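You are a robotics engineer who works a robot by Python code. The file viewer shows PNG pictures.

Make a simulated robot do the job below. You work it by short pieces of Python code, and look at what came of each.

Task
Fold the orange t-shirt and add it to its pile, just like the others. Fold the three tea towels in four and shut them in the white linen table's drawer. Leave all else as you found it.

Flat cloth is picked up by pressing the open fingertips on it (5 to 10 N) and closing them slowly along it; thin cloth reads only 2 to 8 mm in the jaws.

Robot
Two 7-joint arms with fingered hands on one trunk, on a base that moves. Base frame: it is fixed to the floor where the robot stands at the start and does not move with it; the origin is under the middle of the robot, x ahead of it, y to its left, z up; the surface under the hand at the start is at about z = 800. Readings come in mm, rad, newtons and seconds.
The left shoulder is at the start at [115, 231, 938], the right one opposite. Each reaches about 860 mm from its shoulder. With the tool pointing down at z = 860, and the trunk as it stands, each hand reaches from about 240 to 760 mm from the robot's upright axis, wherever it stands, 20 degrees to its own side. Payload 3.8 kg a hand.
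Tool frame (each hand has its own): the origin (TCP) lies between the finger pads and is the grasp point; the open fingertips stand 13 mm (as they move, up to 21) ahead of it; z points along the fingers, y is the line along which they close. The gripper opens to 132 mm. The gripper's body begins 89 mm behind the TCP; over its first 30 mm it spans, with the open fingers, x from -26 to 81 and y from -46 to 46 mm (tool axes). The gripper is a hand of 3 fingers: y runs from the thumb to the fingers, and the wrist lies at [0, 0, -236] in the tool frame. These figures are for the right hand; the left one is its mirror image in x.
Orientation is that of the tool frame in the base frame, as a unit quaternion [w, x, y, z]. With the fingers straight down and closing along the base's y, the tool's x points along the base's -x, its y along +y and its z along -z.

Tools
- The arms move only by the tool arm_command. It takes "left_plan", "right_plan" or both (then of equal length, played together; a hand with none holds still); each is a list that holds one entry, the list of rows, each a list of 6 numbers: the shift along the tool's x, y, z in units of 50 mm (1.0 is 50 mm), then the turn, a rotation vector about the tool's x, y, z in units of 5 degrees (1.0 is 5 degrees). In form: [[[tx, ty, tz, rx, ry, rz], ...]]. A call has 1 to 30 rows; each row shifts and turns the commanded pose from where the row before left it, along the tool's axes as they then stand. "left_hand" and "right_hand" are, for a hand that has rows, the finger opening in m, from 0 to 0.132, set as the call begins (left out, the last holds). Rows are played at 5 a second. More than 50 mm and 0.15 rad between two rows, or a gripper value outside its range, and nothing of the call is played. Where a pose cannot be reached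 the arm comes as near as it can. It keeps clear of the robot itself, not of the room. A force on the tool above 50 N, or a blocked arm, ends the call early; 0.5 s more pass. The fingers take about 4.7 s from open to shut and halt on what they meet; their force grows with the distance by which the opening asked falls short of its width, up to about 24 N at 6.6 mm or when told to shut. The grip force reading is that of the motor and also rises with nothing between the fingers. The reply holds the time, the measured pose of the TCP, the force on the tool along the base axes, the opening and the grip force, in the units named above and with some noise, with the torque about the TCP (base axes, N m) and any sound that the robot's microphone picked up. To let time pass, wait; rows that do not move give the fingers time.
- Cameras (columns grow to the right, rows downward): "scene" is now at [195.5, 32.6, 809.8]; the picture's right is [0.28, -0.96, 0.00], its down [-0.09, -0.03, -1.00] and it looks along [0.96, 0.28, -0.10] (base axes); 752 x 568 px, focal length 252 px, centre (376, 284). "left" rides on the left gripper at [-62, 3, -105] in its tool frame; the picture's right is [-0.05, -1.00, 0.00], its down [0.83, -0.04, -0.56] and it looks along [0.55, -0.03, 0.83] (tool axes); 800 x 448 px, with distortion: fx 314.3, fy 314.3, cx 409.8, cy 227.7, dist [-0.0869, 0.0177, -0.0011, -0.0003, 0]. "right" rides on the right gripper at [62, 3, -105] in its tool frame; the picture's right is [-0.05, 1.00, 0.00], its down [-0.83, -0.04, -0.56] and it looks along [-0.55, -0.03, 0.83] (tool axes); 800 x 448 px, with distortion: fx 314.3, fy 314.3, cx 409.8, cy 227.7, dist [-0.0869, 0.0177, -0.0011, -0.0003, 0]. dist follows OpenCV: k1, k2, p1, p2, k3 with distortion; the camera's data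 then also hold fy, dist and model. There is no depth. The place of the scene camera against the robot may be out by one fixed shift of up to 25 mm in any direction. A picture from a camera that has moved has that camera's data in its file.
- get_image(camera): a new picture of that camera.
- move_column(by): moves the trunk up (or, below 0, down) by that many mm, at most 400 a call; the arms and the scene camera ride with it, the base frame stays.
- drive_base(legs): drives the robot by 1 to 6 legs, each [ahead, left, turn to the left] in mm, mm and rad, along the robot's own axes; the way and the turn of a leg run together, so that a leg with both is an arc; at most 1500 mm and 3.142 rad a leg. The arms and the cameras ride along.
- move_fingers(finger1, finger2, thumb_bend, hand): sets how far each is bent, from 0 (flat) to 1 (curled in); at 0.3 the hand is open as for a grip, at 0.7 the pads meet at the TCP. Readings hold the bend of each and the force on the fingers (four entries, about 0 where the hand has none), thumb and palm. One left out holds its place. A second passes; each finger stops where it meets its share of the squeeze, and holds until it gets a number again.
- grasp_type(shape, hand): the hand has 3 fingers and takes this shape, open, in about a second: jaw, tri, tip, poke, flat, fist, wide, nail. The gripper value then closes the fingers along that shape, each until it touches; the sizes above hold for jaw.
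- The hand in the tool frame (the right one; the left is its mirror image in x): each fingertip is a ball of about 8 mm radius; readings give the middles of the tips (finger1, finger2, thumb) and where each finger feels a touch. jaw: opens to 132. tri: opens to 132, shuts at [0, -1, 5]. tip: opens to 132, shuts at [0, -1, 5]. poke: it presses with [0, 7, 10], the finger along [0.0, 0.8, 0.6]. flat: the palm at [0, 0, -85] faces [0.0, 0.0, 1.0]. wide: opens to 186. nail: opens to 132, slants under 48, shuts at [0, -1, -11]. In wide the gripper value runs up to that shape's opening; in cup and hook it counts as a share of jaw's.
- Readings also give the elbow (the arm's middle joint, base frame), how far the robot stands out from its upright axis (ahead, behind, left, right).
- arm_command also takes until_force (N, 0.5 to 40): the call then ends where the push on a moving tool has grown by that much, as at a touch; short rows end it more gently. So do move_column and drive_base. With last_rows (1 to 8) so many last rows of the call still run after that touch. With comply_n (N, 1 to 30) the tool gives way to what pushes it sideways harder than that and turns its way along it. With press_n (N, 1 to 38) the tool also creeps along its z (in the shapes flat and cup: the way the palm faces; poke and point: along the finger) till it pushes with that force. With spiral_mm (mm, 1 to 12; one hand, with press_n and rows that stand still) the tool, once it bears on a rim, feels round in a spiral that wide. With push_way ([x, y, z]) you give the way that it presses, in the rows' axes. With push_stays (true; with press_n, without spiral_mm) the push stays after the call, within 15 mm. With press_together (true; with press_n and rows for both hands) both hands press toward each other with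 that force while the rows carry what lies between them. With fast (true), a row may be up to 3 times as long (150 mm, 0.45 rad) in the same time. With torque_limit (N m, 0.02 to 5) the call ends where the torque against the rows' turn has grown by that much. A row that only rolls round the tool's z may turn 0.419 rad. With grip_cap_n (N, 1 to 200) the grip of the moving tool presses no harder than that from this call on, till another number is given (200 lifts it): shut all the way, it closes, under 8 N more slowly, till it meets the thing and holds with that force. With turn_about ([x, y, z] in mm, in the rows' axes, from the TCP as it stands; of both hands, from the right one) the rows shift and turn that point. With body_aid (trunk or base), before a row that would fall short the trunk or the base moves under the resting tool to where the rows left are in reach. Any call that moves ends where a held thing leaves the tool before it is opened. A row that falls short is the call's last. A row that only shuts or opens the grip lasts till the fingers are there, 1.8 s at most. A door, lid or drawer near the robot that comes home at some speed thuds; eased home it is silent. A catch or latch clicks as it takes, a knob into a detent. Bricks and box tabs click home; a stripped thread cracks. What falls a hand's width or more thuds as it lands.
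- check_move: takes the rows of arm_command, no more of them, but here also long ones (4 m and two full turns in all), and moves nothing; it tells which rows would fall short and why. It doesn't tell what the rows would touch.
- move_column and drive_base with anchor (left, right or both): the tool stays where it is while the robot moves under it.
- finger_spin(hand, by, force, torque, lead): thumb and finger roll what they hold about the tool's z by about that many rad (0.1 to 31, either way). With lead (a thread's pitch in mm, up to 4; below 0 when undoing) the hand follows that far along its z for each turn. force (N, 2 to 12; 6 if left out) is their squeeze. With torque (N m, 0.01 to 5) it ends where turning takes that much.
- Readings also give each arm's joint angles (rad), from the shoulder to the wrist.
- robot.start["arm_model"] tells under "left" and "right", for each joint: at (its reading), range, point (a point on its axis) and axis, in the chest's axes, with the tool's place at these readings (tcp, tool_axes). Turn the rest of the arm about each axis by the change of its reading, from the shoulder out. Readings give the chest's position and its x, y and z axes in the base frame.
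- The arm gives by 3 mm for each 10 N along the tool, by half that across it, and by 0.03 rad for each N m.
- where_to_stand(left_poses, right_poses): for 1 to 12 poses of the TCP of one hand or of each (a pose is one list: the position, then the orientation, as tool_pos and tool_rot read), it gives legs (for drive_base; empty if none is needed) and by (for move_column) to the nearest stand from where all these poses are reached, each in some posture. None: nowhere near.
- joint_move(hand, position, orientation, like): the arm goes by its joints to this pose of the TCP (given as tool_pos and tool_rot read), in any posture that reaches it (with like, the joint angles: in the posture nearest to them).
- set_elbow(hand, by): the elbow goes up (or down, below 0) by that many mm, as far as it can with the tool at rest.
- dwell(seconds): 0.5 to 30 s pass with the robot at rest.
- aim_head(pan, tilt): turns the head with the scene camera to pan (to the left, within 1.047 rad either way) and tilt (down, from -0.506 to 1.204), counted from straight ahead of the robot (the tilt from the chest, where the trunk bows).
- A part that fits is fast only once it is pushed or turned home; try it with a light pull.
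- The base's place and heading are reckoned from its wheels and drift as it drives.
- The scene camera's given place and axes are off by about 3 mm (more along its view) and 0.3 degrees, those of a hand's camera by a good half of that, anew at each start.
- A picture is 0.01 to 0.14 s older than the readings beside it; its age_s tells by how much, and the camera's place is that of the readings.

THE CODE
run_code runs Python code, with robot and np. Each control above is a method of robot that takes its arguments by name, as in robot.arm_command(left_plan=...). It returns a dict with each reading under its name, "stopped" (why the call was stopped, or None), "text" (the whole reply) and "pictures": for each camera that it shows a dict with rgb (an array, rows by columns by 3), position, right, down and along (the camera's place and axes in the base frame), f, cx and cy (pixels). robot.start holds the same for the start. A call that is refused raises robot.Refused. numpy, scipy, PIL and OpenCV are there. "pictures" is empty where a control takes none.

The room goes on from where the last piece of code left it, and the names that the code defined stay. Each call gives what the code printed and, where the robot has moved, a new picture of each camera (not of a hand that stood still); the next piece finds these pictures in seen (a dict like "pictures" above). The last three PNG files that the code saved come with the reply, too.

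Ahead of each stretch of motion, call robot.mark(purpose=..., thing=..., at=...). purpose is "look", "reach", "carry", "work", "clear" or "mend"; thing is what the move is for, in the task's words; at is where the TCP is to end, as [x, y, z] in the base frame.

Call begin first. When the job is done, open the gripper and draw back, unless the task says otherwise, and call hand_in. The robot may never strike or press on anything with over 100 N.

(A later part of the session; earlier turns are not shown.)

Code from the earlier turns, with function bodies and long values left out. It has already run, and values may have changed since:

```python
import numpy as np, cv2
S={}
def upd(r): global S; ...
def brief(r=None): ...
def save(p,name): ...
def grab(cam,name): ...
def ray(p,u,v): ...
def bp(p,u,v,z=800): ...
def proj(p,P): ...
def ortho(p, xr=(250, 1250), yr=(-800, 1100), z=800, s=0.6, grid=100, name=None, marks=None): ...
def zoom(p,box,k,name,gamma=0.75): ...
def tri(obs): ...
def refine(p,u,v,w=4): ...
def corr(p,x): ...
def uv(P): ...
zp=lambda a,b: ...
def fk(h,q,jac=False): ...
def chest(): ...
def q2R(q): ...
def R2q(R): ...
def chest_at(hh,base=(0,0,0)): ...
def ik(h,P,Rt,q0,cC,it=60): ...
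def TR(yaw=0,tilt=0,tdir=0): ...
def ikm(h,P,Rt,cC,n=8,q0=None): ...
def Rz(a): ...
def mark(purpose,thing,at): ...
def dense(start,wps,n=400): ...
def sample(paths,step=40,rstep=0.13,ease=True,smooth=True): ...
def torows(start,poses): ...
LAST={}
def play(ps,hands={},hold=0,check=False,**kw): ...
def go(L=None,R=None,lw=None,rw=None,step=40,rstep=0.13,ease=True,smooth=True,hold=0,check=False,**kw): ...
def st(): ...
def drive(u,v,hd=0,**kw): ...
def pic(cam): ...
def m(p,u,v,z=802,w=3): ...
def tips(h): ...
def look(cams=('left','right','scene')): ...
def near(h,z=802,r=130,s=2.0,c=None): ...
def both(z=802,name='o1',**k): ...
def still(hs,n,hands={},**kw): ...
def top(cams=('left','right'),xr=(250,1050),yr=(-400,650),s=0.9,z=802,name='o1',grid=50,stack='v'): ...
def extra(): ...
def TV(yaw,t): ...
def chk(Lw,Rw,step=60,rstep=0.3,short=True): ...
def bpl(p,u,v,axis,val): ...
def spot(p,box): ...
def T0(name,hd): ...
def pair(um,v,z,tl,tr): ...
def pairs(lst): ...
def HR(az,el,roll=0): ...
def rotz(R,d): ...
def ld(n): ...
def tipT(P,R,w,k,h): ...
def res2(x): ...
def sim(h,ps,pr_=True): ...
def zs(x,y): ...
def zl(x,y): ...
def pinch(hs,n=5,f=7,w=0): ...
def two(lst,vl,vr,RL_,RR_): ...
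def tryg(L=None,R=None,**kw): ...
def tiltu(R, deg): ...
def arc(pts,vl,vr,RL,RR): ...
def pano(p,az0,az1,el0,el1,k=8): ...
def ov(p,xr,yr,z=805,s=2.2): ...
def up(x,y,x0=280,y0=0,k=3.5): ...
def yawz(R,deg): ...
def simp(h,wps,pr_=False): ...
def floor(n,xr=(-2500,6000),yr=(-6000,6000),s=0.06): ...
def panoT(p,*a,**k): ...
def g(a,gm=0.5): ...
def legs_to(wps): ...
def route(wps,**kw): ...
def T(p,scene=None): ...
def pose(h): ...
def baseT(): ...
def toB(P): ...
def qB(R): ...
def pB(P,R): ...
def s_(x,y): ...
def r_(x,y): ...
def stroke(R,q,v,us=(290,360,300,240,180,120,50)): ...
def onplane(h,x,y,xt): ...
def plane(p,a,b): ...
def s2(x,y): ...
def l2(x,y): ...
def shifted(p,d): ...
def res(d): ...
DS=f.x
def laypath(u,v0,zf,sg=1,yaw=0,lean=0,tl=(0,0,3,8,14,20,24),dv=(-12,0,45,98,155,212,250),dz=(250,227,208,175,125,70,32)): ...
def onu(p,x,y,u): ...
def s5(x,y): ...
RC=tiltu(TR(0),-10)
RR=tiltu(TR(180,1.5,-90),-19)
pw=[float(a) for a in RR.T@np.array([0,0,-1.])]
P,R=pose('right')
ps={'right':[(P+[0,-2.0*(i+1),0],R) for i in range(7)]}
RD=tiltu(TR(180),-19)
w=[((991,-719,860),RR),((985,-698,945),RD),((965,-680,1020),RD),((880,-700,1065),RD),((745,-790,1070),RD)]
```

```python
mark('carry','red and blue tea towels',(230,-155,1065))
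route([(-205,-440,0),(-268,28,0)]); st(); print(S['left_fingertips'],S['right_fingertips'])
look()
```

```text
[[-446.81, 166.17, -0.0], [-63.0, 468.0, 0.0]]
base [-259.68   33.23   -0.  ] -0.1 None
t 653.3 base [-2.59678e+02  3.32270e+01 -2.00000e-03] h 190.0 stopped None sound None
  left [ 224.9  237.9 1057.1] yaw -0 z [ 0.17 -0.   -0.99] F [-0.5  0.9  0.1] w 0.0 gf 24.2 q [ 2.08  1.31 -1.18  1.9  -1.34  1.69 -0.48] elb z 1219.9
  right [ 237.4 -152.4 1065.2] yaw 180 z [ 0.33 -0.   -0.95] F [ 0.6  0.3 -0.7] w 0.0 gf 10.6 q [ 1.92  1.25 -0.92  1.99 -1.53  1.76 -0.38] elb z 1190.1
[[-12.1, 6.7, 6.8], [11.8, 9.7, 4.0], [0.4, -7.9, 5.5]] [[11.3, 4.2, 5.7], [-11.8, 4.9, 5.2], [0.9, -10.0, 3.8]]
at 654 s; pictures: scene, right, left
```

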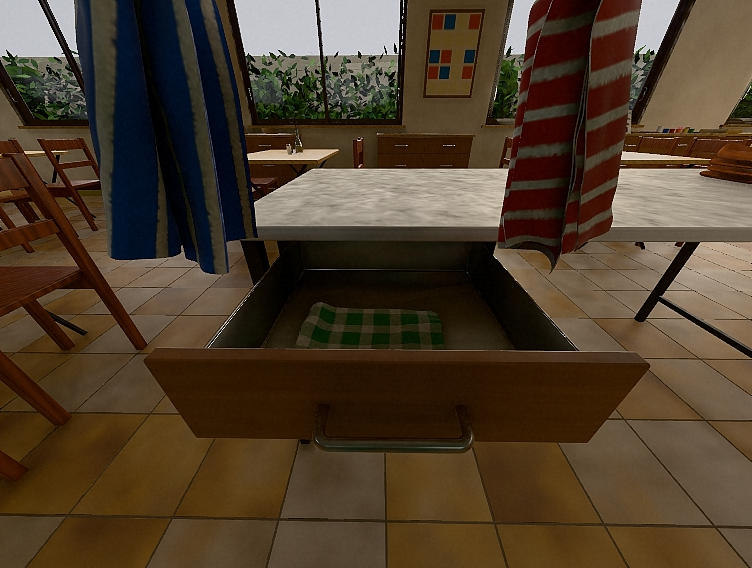

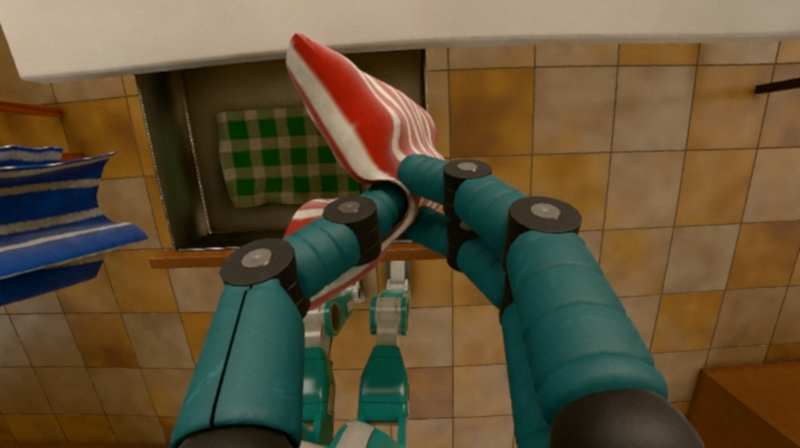

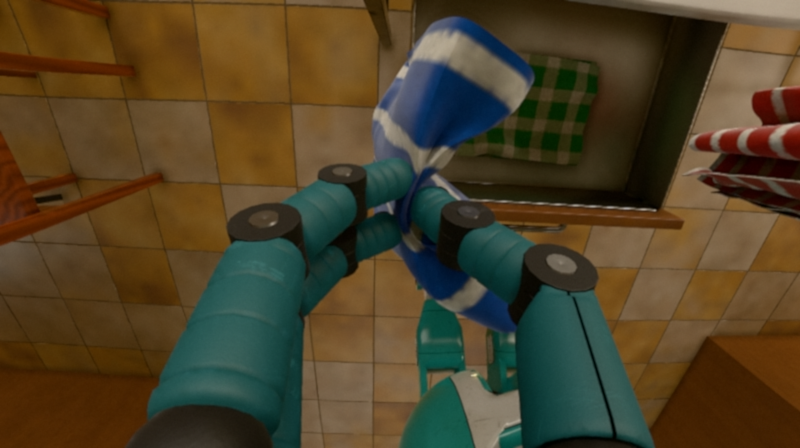

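```python
lc,rc,sc=LAST['left'],LAST['right'],LAST['scene']; q=shifted(sc,DS)
print('table edge',bp(rc,440,42,770).round(0),bp(rc,150,70,770).round(0),bp(lc,720,20,770).round(0))
print('rim front-left',bp(rc,176,249,743).round(0),'left rim',bp(rc,137,85,743).round(0),'right rim',bp(rc,426,60,743).round(0),bp(lc,661,209,743).round(0),bp(lc,722,35,743).round(0))
print('front corners',bp(rc,152,267,768).round(0),bp(lc,680,228,768).round(0))
print('green',bp(rc,218,112,665).round(0),bp(rc,236,206,658).round(0),bp(lc,597,64,652).round(0),bp(lc,579,163,652).round(0))
PR,PL=pose('right')[0],pose('left')[0]
for n,obs,P_ in [('red near corner',[(q,561,275),(lc,684,173)],PR),('red far',[(q,499,248),(lc,689,146)],PR),('blue near corner',[(q,226,274),(rc,147,238)],PL),('blue far corner',[(q,256,238),(rc,115,151)],PL)]:
    X,e=tri(obs); print(n,(X-P_).round(0),e)
zoom(lc,(660,70,800,230),5,'a1',0.6); zoom(sc,(480,0,660,290),3.2,'a2',0.55); zoom(rc,(0,130,170,320),4.5,'a3',0.6);
```

```text
table edge [ 383. -192.  770.] [382. 184. 770.] [ 374. -123.  770.]
rim front-left [130. 227. 743.] left rim [373. 231. 743.] right rim [ 370. -175.  743.] [ 128. -159.  743.] [ 365. -158.  743.]
front corners [110. 254. 768.] [ 108. -180.  768.]
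green [337. 164. 665.] [179. 165. 658.] [326. -50. 652.] [172. -59. 652.]
red near corner [ -45.   13. -264.] [array([-14.3,   6.9]), array([12.2,  4.4])]
red far [  -5.   57. -244.] [array([-1.9,  1.2]), array([2.3, 0.5])]
blue near corner [ -55.  -42. -235.] [array([-0.6, -0.3]), array([ 0.6, -0.2])]
blue far corner [  57.  -23. -242.] [array([-1. , -0.7]), array([ 1.5, -0.2])]
at 654 s; pictures: a1.png, a2.png, a3.png
```

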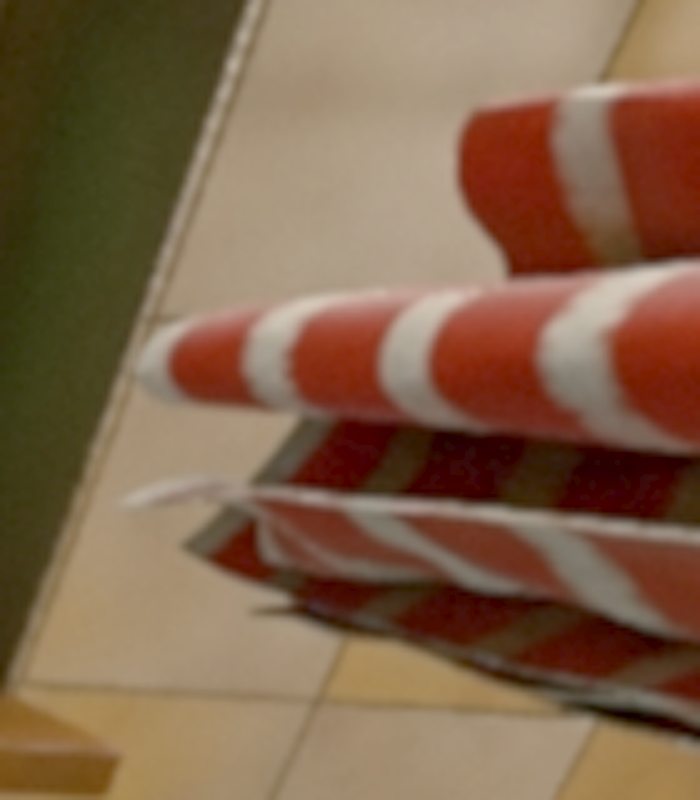

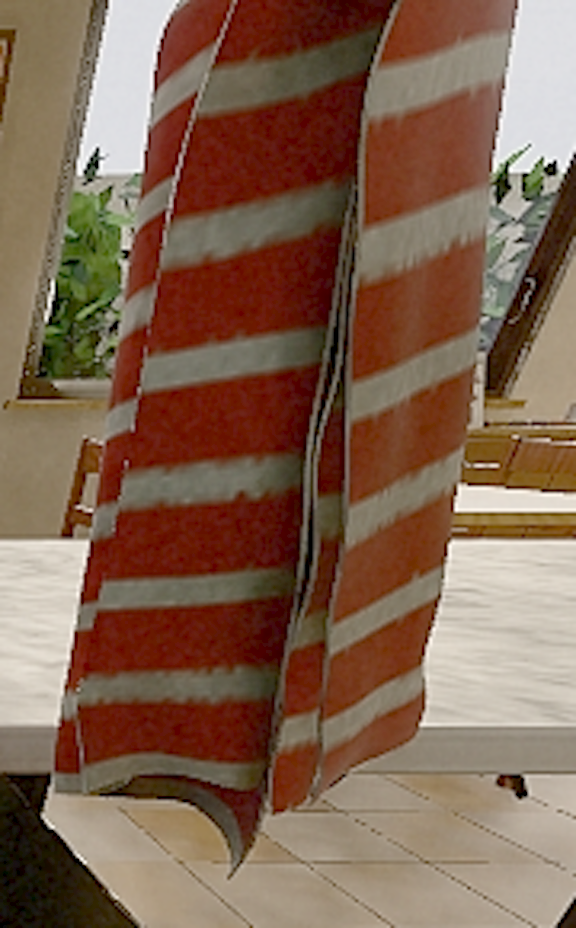

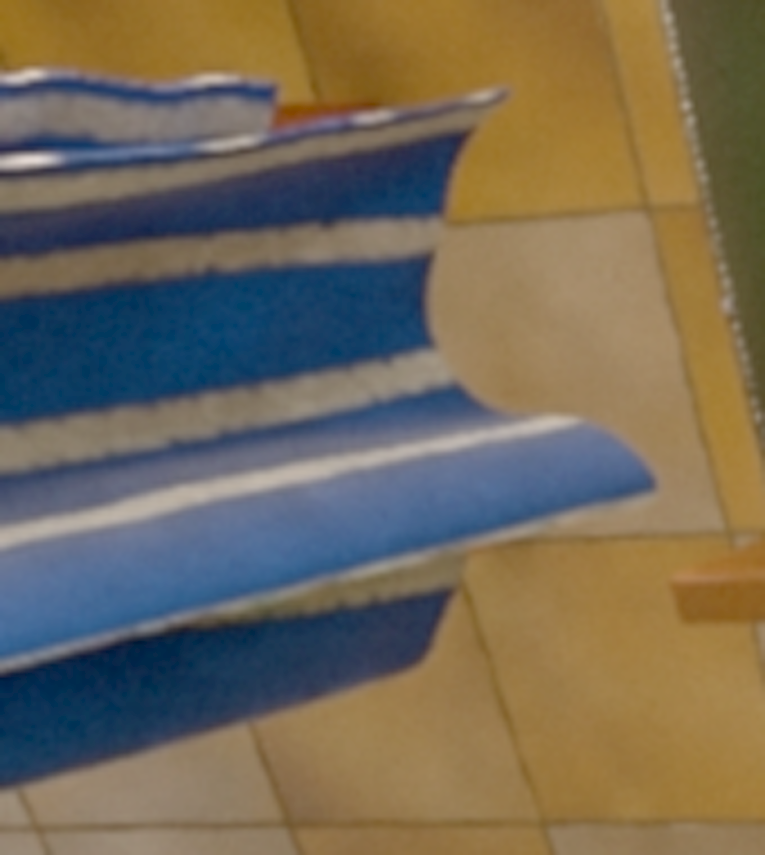

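```python
print('chair feet',[bp(q,*p_,0).round(0) for p_ in [(145,348),(68,422),(22,475)]])
uR=254
wR=[((245,20,1055),RD),((uR-2,135,1005),RD),((uR,166,935),RD)]
wL=[((200,350,1060),RC),((180,405,1060),RC),((175,415,1060),RC)]
lpR=[((uR,v,650+dz),tiltu(TR(180,t,90),-19)) for v,dz,t in [(160,254,0),(116,230,3),(62,192,7),(3,137,12),(-50,78,17),(-80,39,21)]]
simp('right',wR+lpR); simp('left',wL)
r=go(L=wL,R=wR,check=True); r=go(R=wR+lpR,check=True)
```

```text
chair feet [array([ 847., 1212.,    0.]), array([ 474., 1208.,    0.]), array([ 304., 1177.,    0.])]
  maxerr 0.1 qmin [ 1.33  0.32 -1.37  1.38 -2.17  0.75 -0.36] qmax [ 2.12  1.2  -0.94  1.98 -1.54  1.8  -0.02] end [ 1.33  1.03 -1.37  1.82 -2.16  0.75 -0.36]
  maxerr 0.0 qmin [ 1.95  1.37 -1.17  1.92 -1.34  1.65 -0.93] qmax [ 2.06  1.83 -1.14  1.97 -1.27  1.69 -0.52] end [ 1.95  1.83 -1.15  1.97 -1.27  1.65 -0.93]
11 rows; every row is in reach
left fingertips at the last pose, as now bent (base frame): [[1336.0, -761.0, 1056.0], [1360.0, -762.0, 1054.0], [1347.0, -745.0, 1055.0]]
right fingertips at the last pose, as now bent (base frame): [[1234.0, -510.0, 933.0], [1257.0, -507.0, 926.0], [1247.0, -523.0, 931.0]]
20 rows; right hand would fall short: row 10 (row 10: the arm would meet the other arm; short by 35.0 mm and 0.0 rad; another posture of the arm reaches the last pose; with body_aid the robot looks for a place from which the rows are in reach)
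right fingertips at the last pose, as now bent (base frame): [[1211.0, -267.0, 686.0], [1233.0, -264.0, 678.0], [1225.0, -278.0, 688.0]]
at 655 s; pictures: scene
```

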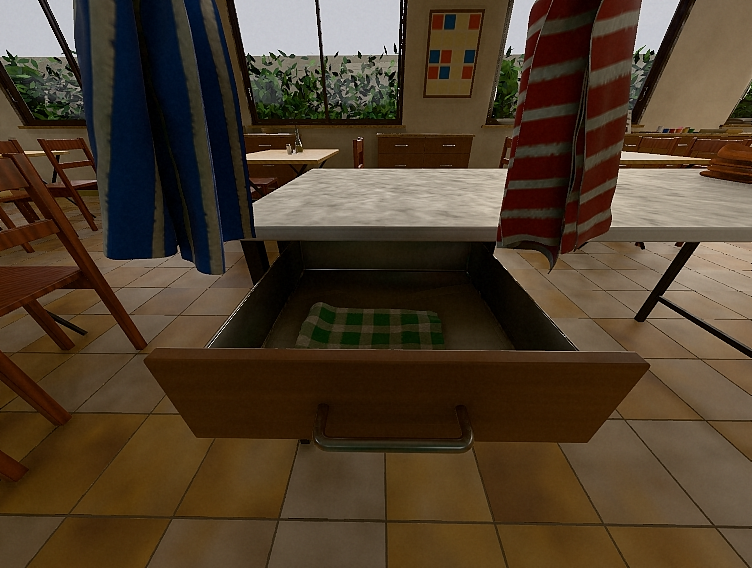

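```python
mark('carry','red tea towel',(uR,-80,689))
r=tryg(L=wL,R=wR,step=[35,30,22]); st()
look(); zoom(LAST['scene'],(180,100,620,400),2.6,'a1',0.55);
```

```text
14 rows; every row is in reach
left fingertips at the last pose, as now bent (base frame): [[1336.0, -761.0, 1056.0], [1360.0, -762.0, 1054.0], [1347.0, -745.0, 1055.0]]
right fingertips at the last pose, as now bent (base frame): [[1234.0, -510.0, 933.0], [1256.0, -507.0, 926.0], [1247.0, -523.0, 931.0]]
t 658.2 base [-2.59668e+02  3.33270e+01 -2.00000e-03] h 190.0 stopped None sound None
  left [ 174.1  415.1 1059.7] yaw -0 z [ 0.17  0.   -0.99] F [-0.5  0.8  0.3] w 0.0 gf 24.2 q [ 1.91  1.83 -1.11  1.97 -1.27  1.65 -0.93] elb z 1216.9
  right [253.9 166.5 934.4] yaw -180 z [ 0.33  0.   -0.94] F [ 0.6  0.7 -0.5] w 0.0 gf 10.8 q [ 2.06  0.32 -1.29  1.38 -1.82  1.57 -0.06] elb z 1150.1
at 659 s; pictures: scene, right, left, a1.png
```

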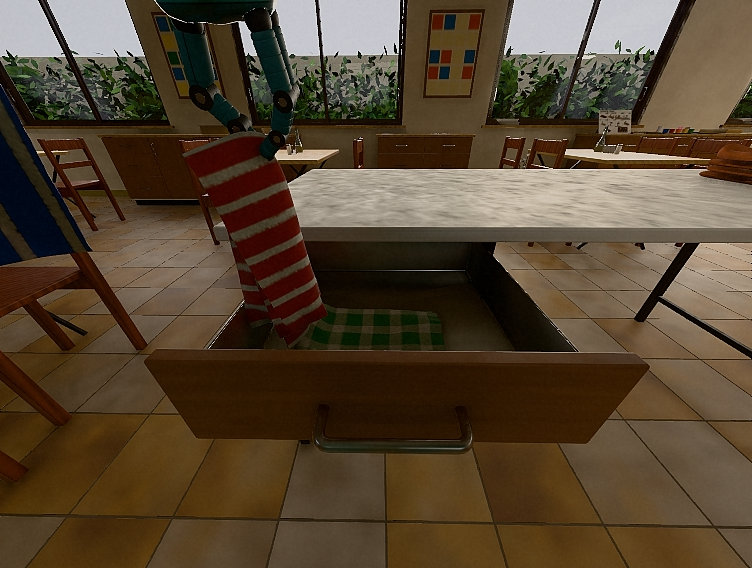

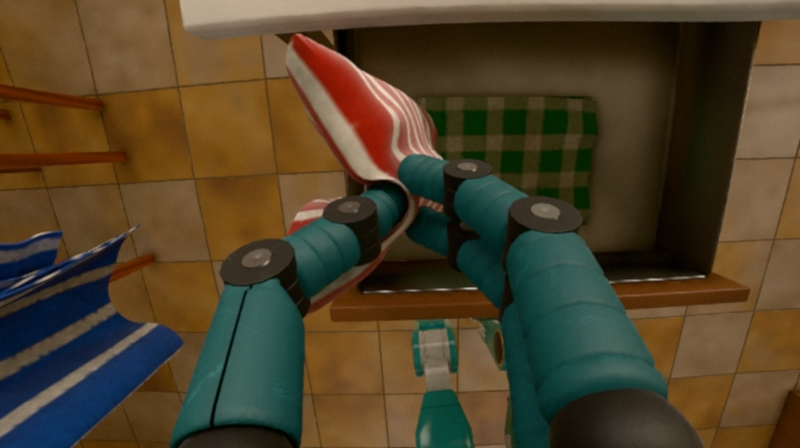

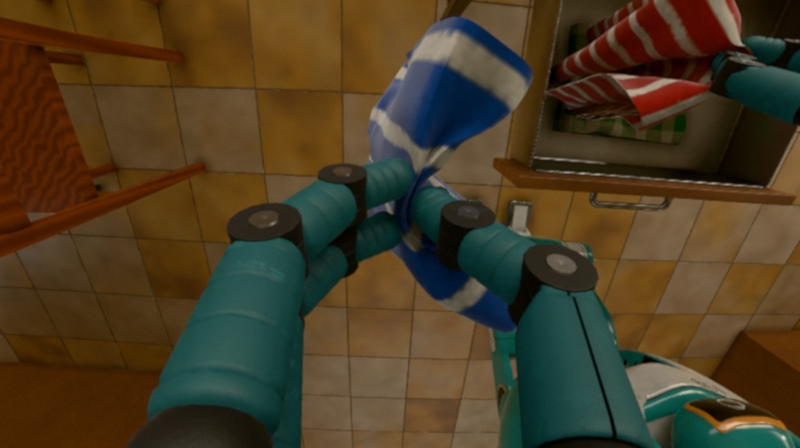

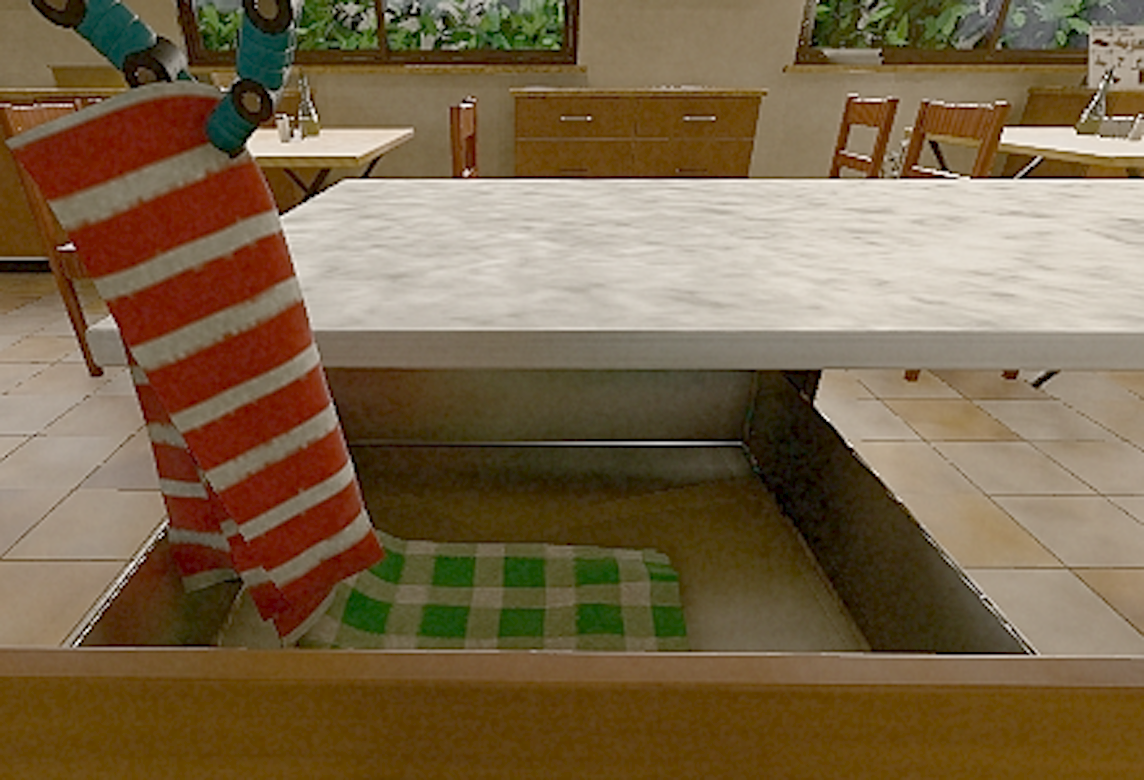

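```python
rc=LAST['right']
wall=bp(rc,735,150,743); print('right rim',wall.round(0),bp(rc,708,276,743).round(0),'left',bp(rc,362,292,743).round(0),'green',bp(rc,594,98,652).round(0),bp(rc,586,222,652).round(0),'edge',bp(rc,500,20,770).round(0))
if wall[1]<-163:
    lpR=[((252,v,650+dz),tiltu(TR(180,t,90),-19)) for v,dz,t in [(158,258,0),(114,232,3),(61,193,7),(3,138,12),(-48,79,17),(-77,40,21)]]
    r=tryg(R=lpR,step=[18,20,22,28,30,25]); st()
    look(); zoom(LAST['scene'],(180,200,620,400),2.6,'a1',0.55);
```

```text
right rim [ 265. -164.  743.] [ 127. -162.  743.] left [128. 227. 743.] green [329. -58. 652.] [172. -61. 652.] edge [377.  89. 770.]
16 rows; every row is in reach
right fingertips at the last pose, as now bent (base frame): [[1214.0, -269.0, 688.0], [1237.0, -266.0, 681.0], [1229.0, -280.0, 691.0]]
t 663.8 base [-2.59668e+02  3.33270e+01 -2.00000e-03] h 190.0 stopped None sound None
  left [ 174.1  415.1 1059.8] yaw -0 z [ 0.17  0.   -0.99] F [-0.4  0.6  0. ] w 0.0 gf 23.9 q [ 1.91  1.83 -1.11  1.97 -1.27  1.66 -0.93] elb z 1216.0
  right [250.4 -78.6 690.9] yaw -173 z [ 0.31  0.35 -0.88] F [-0.   0.8  0. ] w 0.0 gf 10.2 q [ 1.37  1.04 -1.42  1.84 -2.18  0.74 -0.3 ] elb z 1021.9
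at 664 s; pictures: scene, right, a1.png
```

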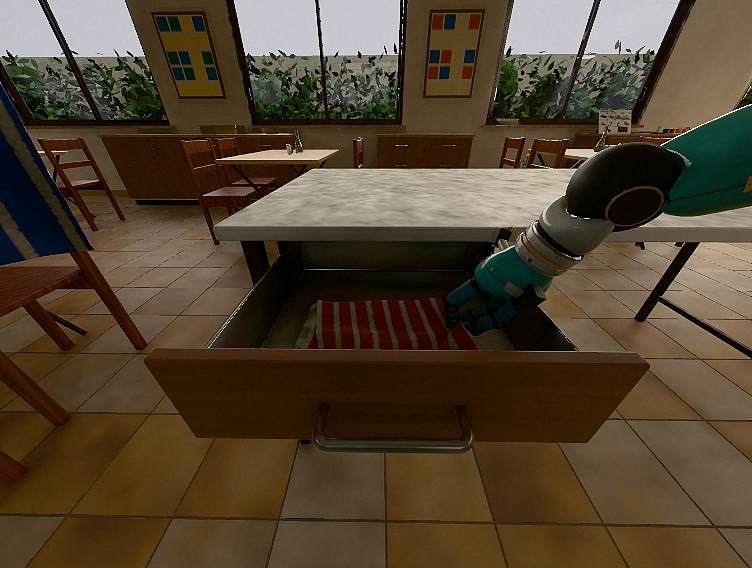

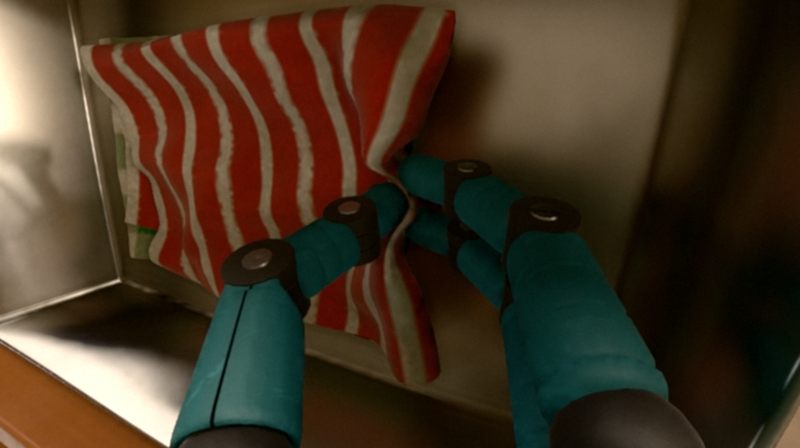

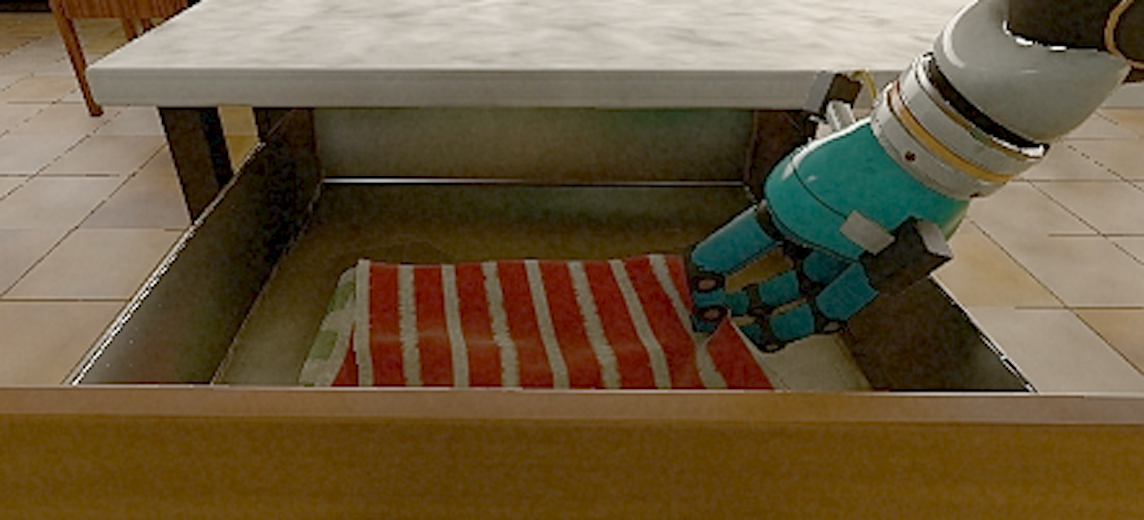

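```python
mark('clear','red tea towel',(240,-150,900))
P,R=pose('right')
go(R=[(P+[0,-2,5],R)],rw=32,hold=3); st()
go(R=[(P+[0,-9,28],tiltu(TR(180,18,90),-19)),(P+[0,-14,90],tiltu(TR(180,12,90),-19)),((240,-150,900),tiltu(TR(180,5,90),-19))],step=[14,25,40]); st()
look(); zoom(LAST['scene'],(180,200,620,400),2.6,'a1',0.55);
top(('right',),xr=(80,420),yr=(-200,280),s=2,z=662,name='o1')
```

```text
t 664.7 base [-2.59668e+02  3.33270e+01 -2.00000e-03] h 190.0 stopped None sound None
  left [ 174.2  415.  1059.7] yaw -0 z [ 0.17  0.   -0.99] F [-0.7  0.6  0.2] w 0.0 gf 23.4 q [ 1.91  1.83 -1.11  1.97 -1.27  1.66 -0.93] elb z 1216.0
  right [251.6 -79.7 696.2] yaw -173 z [ 0.31  0.35 -0.88] F [ 0.1  0.5 -0.7] w 33.1 gf 0.1 q [ 1.38  1.05 -1.42  1.85 -2.17  0.74 -0.31] elb z 1024.8
t 667.0 base [-2.59668e+02  3.33270e+01 -2.00000e-03] h 190.0 stopped None sound None
  left [ 174.2  415.  1059.5] yaw -0 z [ 0.17  0.   -0.99] F [-0.4  0.9  0.3] w 0.0 gf 23.9 q [ 1.91  1.83 -1.11  1.97 -1.27  1.65 -0.93] elb z 1216.0
  right [ 240.  -151.   900.1] yaw -178 z [ 0.32  0.09 -0.94] F [ 0.3  0.4 -0.4] w 32.5 gf 0.1 q [ 1.76  1.34 -1.3   2.13 -1.77  1.25 -0.33] elb z 1155.8
at 667 s; pictures: scene, right, a1.png, o1.png
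```

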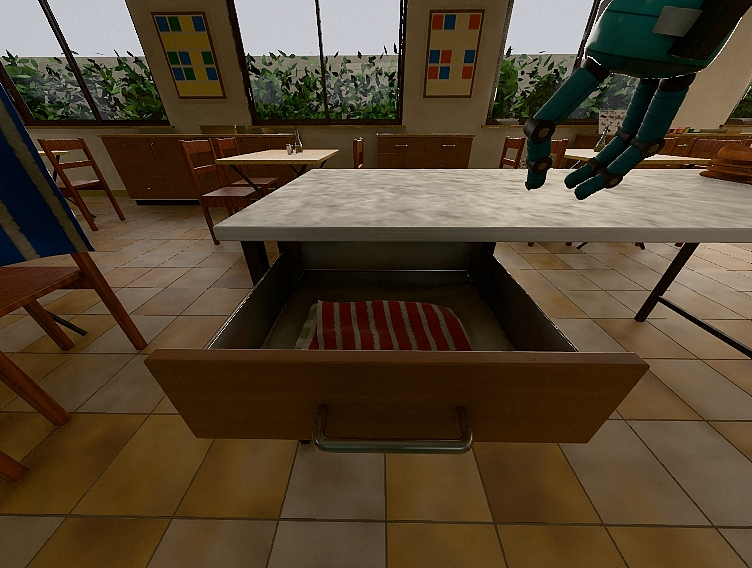

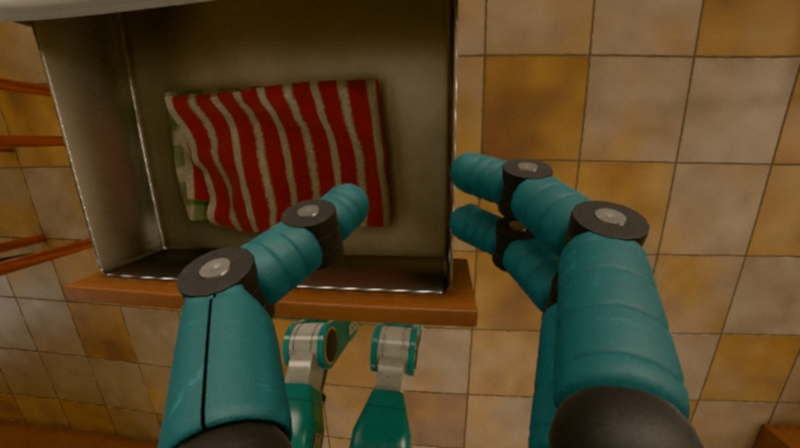

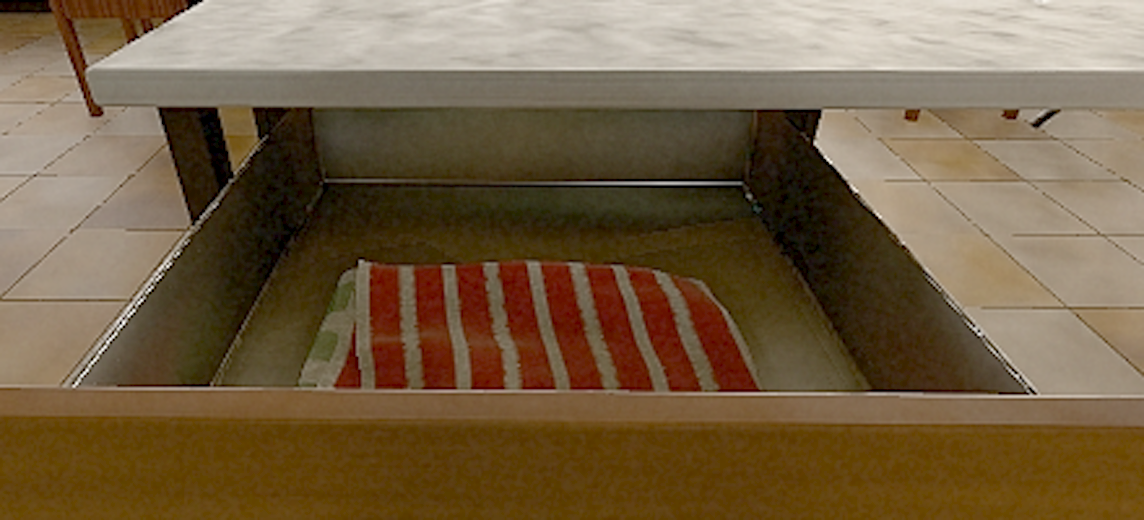

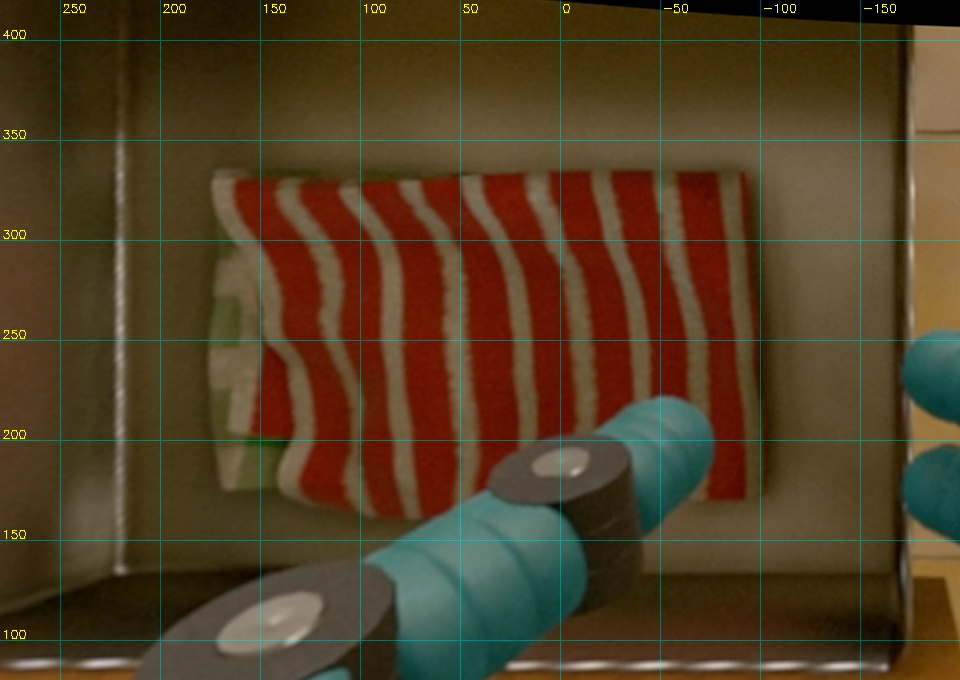

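```python
rc,lc,sc=LAST['right'],LAST['left'],LAST['scene']; q=shifted(sc,DS)
zoom(rc,(140,60,410,250),4.5,'a1',0.55); zoom(lc,(520,0,800,200),4.5,'a2',0.55); zoom(sc,(280,285,490,355),6,'a3',0.5);
```

```text
at 667 s; pictures: a1.png, a2.png, a3.png
```

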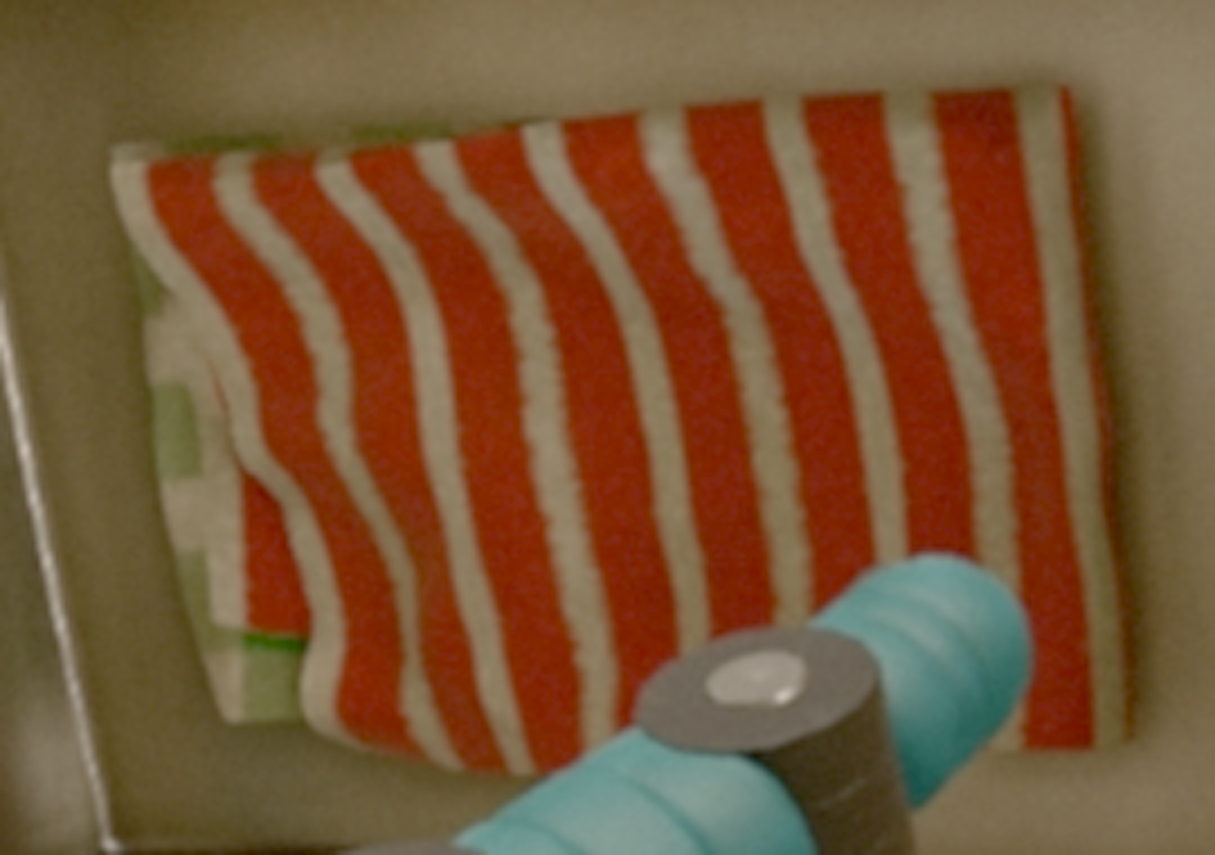

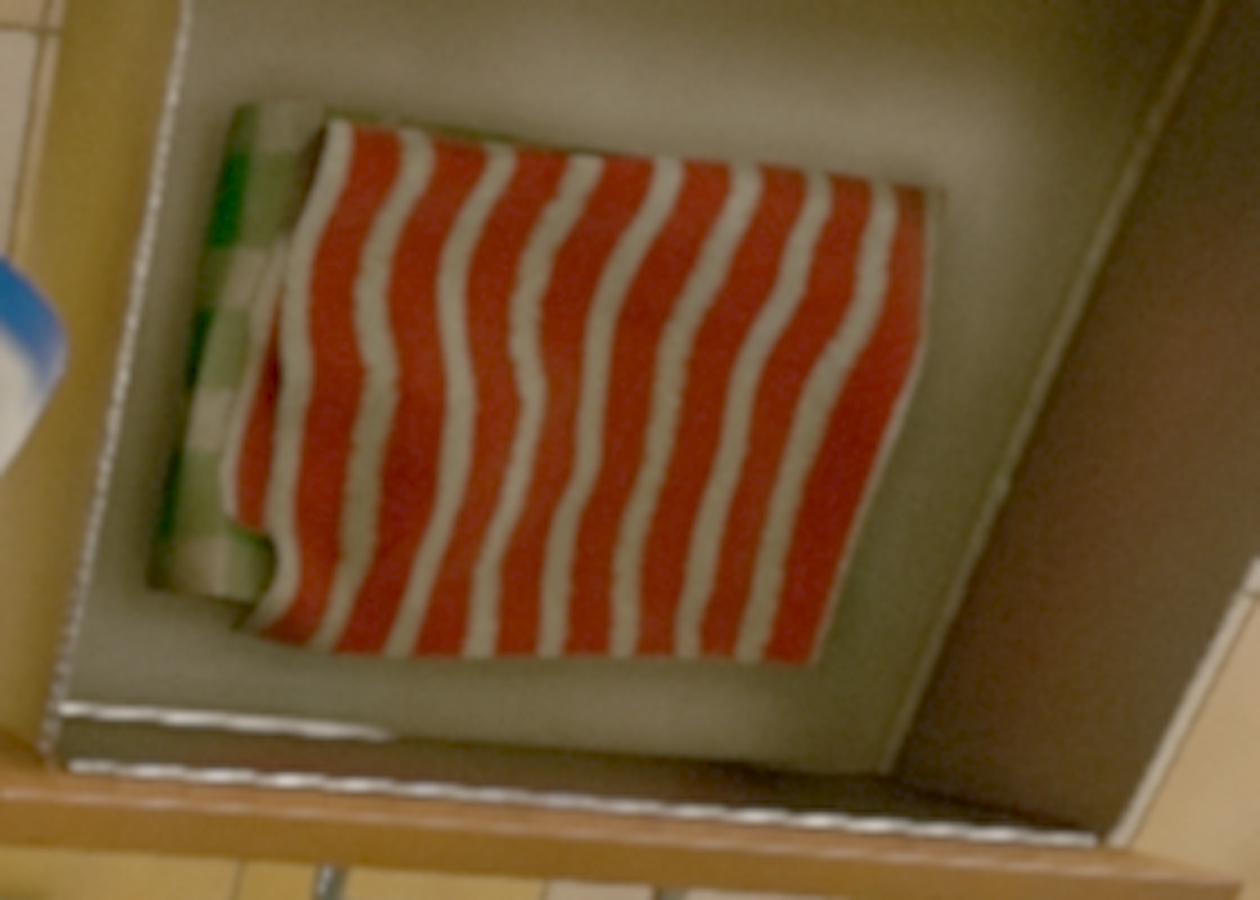

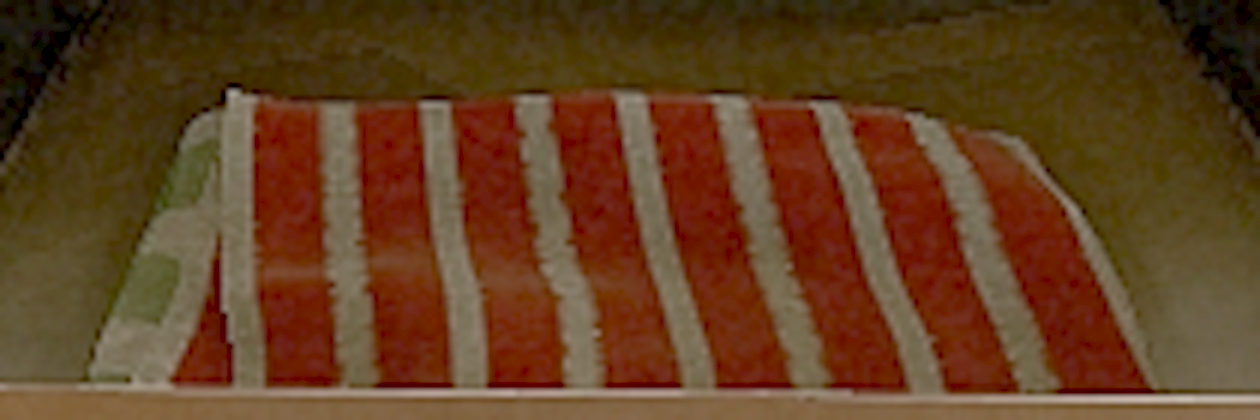

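```python
def R4(x,y): return (rc,140+x/4.5-.4,60+y/4.5-.4)
def L4(x,y): return (lc,520+x/4.5-.4,y/4.5-.4)
for n,a,b in [('far +v corner',(130,155),(338,125)),('far stripe5',(540,125),(668,160)),('far fold',(1040,92),(930,190)),('under layer corner',(228,622),(232,512))]:
    X,e=tri([R4(*a),L4(*b)]); print(n,X.round(0),e)
print('handle (left cam, z703)',bp(lc,594,205,703).round(0),bp(lc,664,208,703).round(0),'scene',bp(q,318,444,703).round(0),bp(q,468,447,703).round(0))
G2=np.array((78.,40,701.5)); RH=HR(38,-20,90)
wR=[((215,-280,885),tiltu(TR(170,12,60),-25)),((85,-235,795),HR(42,-32,90)),((48,-100,735),HR(40,-22,90)),(G2-42*RH[:,2],RH)]
wL=[((215,250,1055),RC),((243,60,1040),RC),((248,-60,1000),RC),((249,-92,938),RC)]
simp('right',wR+[(G2,RH),((372,40,701.5),RH)])
r=go(L=wL,R=wR,check=True); r=go(R=wR+[(G2,RH),((372,40,701.5),RH)],check=True)
```

```text
far +v corner [326. 154. 674.] [array([1.3, 4. ]), array([ 1. , -3.5])]
far stripe5 [326.  38. 672.] [array([0.7, 3.3]), array([ 1. , -2.6])]
far fold [332. -82. 648.] [array([0.3, 3.1]), array([ 1.2, -2.3])]
under layer corner [203. 158. 665.] [array([0.3, 1.6]), array([ 0.1, -1.4])]
handle (left cam, z703) [ 64. 103. 703.] [ 66. -26. 703.] scene [ 71.  99. 703.] [ 70. -36. 703.]
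  maxerr 18.6 qmin [ 1.2   0.65 -2.54  1.38 -2.83 -1.46 -1.27] qmax [ 2.15  2.09 -1.29  2.41 -0.69  1.19  0.69] end [ 1.51  0.65 -1.86  1.38 -0.77 -0.63 -0.75]
20 rows; every row is in reach
left fingertips at the last pose, as now bent (base frame): [[1214.0, -264.0, 935.0], [1239.0, -265.0, 933.0], [1225.0, -248.0, 934.0]]
right fingertips at the last pose, as now bent (base frame): [[1432.0, -333.0, 690.0], [1449.0, -351.0, 690.0], [1429.0, -353.0, 737.0]]
30 rows; every row is in reach
right fingertips at the last pose, as now bent (base frame): [[1110.0, -386.0, 677.0], [1127.0, -403.0, 677.0], [1107.0, -406.0, 723.0]]
at 667 s; pictures: scene
```

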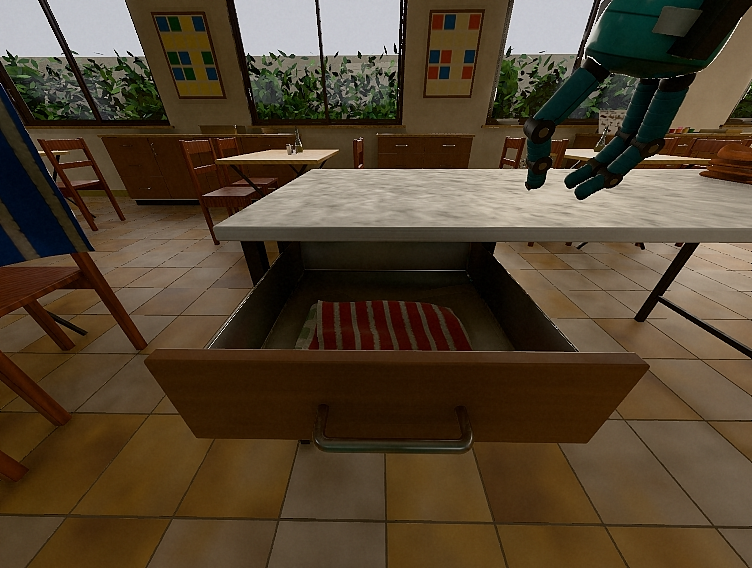

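```python
wR=[((215,-280,885),tiltu(TR(170,12,60),-25)),((82,-235,795),HR(42,-32,90)),((44,-100,735),HR(40,-22,90)),(G2-44*RH[:,2],RH)]
mark('carry','blue tea towel',(249,156,708))
r=tryg(L=wL,R=wR,rw=42,step=[38,38,32,25]); st()
look(); zoom(LAST['scene'],(180,100,620,400),2.6,'a1',0.55);
```

```text
23 rows; every row is in reach
left fingertips at the last pose, as now bent (base frame): [[1214.0, -264.0, 935.0], [1238.0, -264.0, 933.0], [1225.0, -247.0, 934.0]]
right fingertips at the last pose, as now bent (base frame): [[1434.0, -332.0, 691.0], [1451.0, -349.0, 691.0], [1431.0, -351.0, 737.0]]
t 674.0 base [-2.59668e+02  3.33270e+01 -2.00000e-03] h 190.0 stopped None sound None
  left [250.5 -92.5 939.4] yaw -0 z [ 0.18 -0.   -0.98] F [-0.5  0.9  0.4] w 0.0 gf 23.6 q [ 2.14  0.32 -1.36  1.26 -1.58  1.52 -0.18] elb z 1170.2
  right [ 46.6  13.8 715.2] yaw 128 z [ 0.74  0.58 -0.34] F [-0.2  0.5 -0.3] w 41.5 gf 0.0 q [-0.34  0.03 -0.41  2.21 -2.41  0.48 -1.01] elb z 846.0
at 674 s; pictures: scene, right, left, a1.png
```

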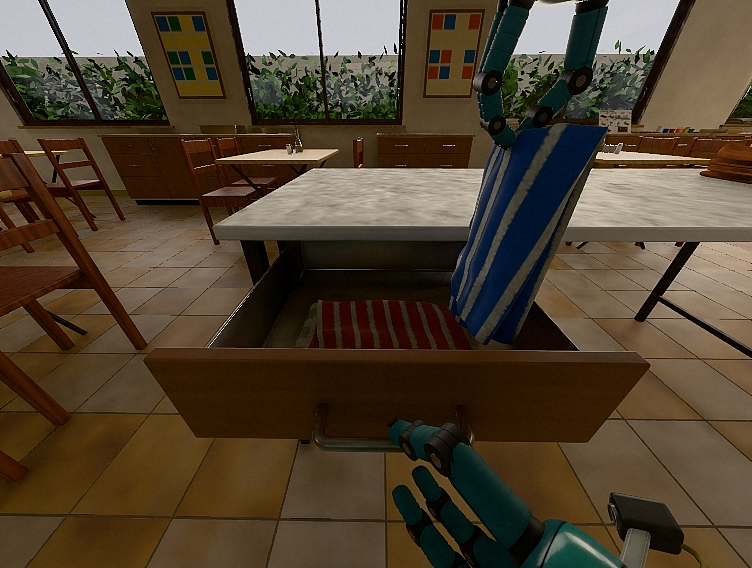

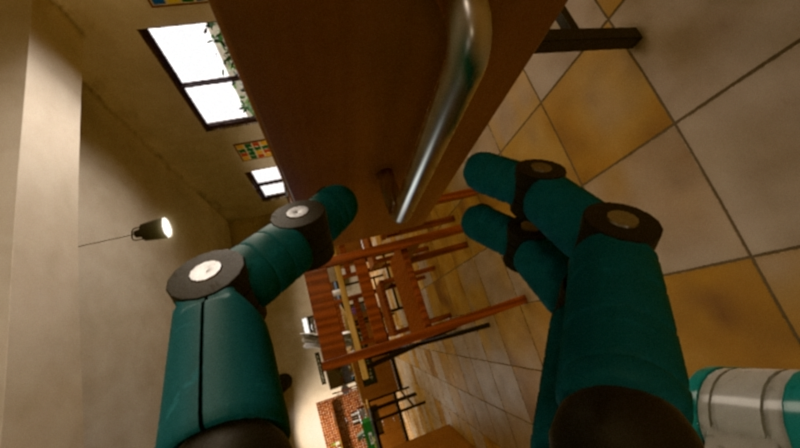

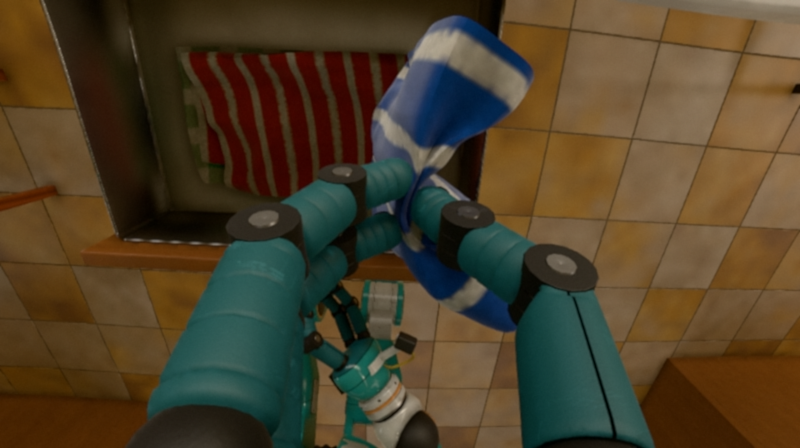

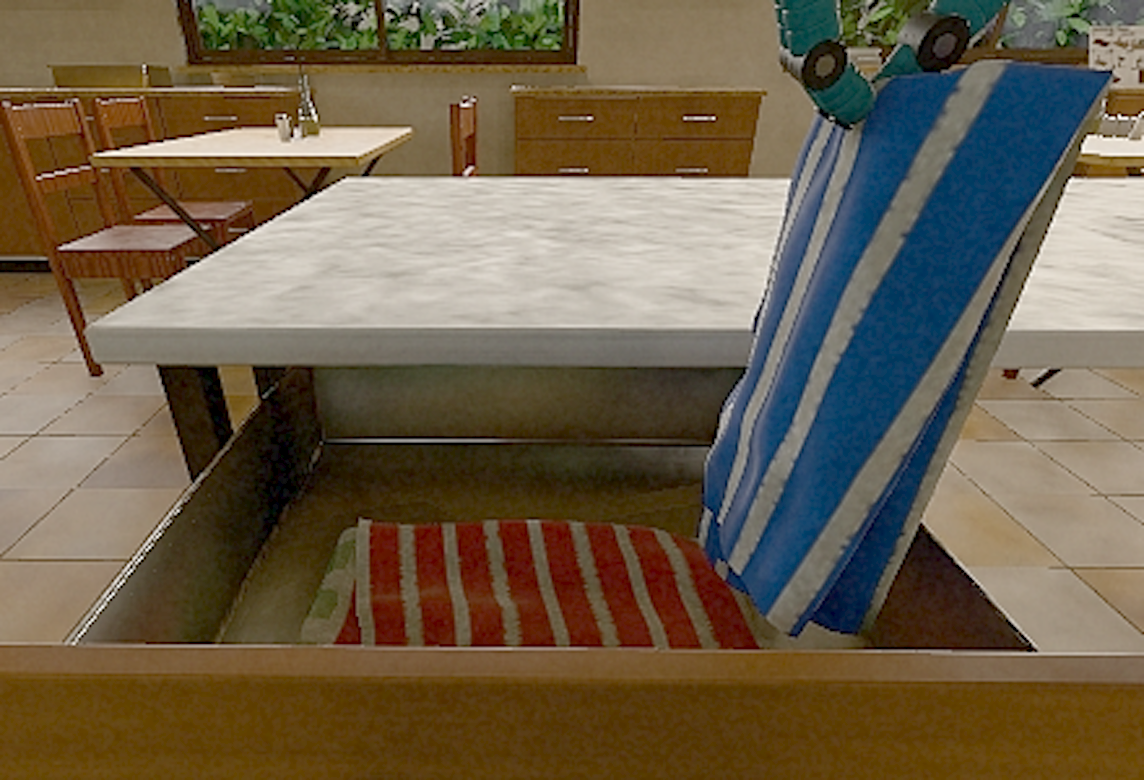

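```python
lc=LAST['left']; wl=bp(lc,85,140,743); print('left rim',wl.round(0),bp(lc,122,238,743).round(0),'red far',bp(lc,300,53,670).round(0),'near',bp(lc,280,198,655).round(0))
ve=float(min(156,wl[1]-80)); print(ve)
lp=[((248,v,z),tiltu(TR(0,t,-90),-10)) for v,z,t in [(-84,906,0),(-38,882,3),(14,848,7),(72,798,12),(ve-32,744,17),(ve,708,21)]]
r=tryg(L=lp,step=[18,20,22,28,30,25]); st()
look(); zoom(LAST['scene'],(180,200,620,400),2.6,'a1',0.55);
```

```text
left rim [240. 237. 743.] [129. 231. 743.] red far [329.  29. 670.] near [155.  73. 655.]
156.0
16 rows; every row is in reach
left fingertips at the last pose, as now bent (base frame): [[1240.0, -509.0, 703.0], [1264.0, -510.0, 699.0], [1252.0, -494.0, 707.0]]
t 677.9 base [-2.59668e+02  3.33270e+01 -2.00000e-03] h 190.0 stopped None sound None
  left [246.8 157.7 708.2] yaw -3 z [ 0.16 -0.36 -0.92] F [-0.6  1.   0.2] w 0.0 gf 23.6 q [ 1.48  1.06 -1.47  1.78 -1.81  0.77 -0.51] elb z 1049.1
  right [ 46.5  13.8 715.1] yaw 128 z [ 0.74  0.58 -0.34] F [-0.4  0.7 -0.1] w 41.5 gf 0.2 q [-0.34  0.03 -0.41  2.21 -2.41  0.48 -1.01] elb z 845.9
at 678 s; pictures: scene, left, a1.png
```

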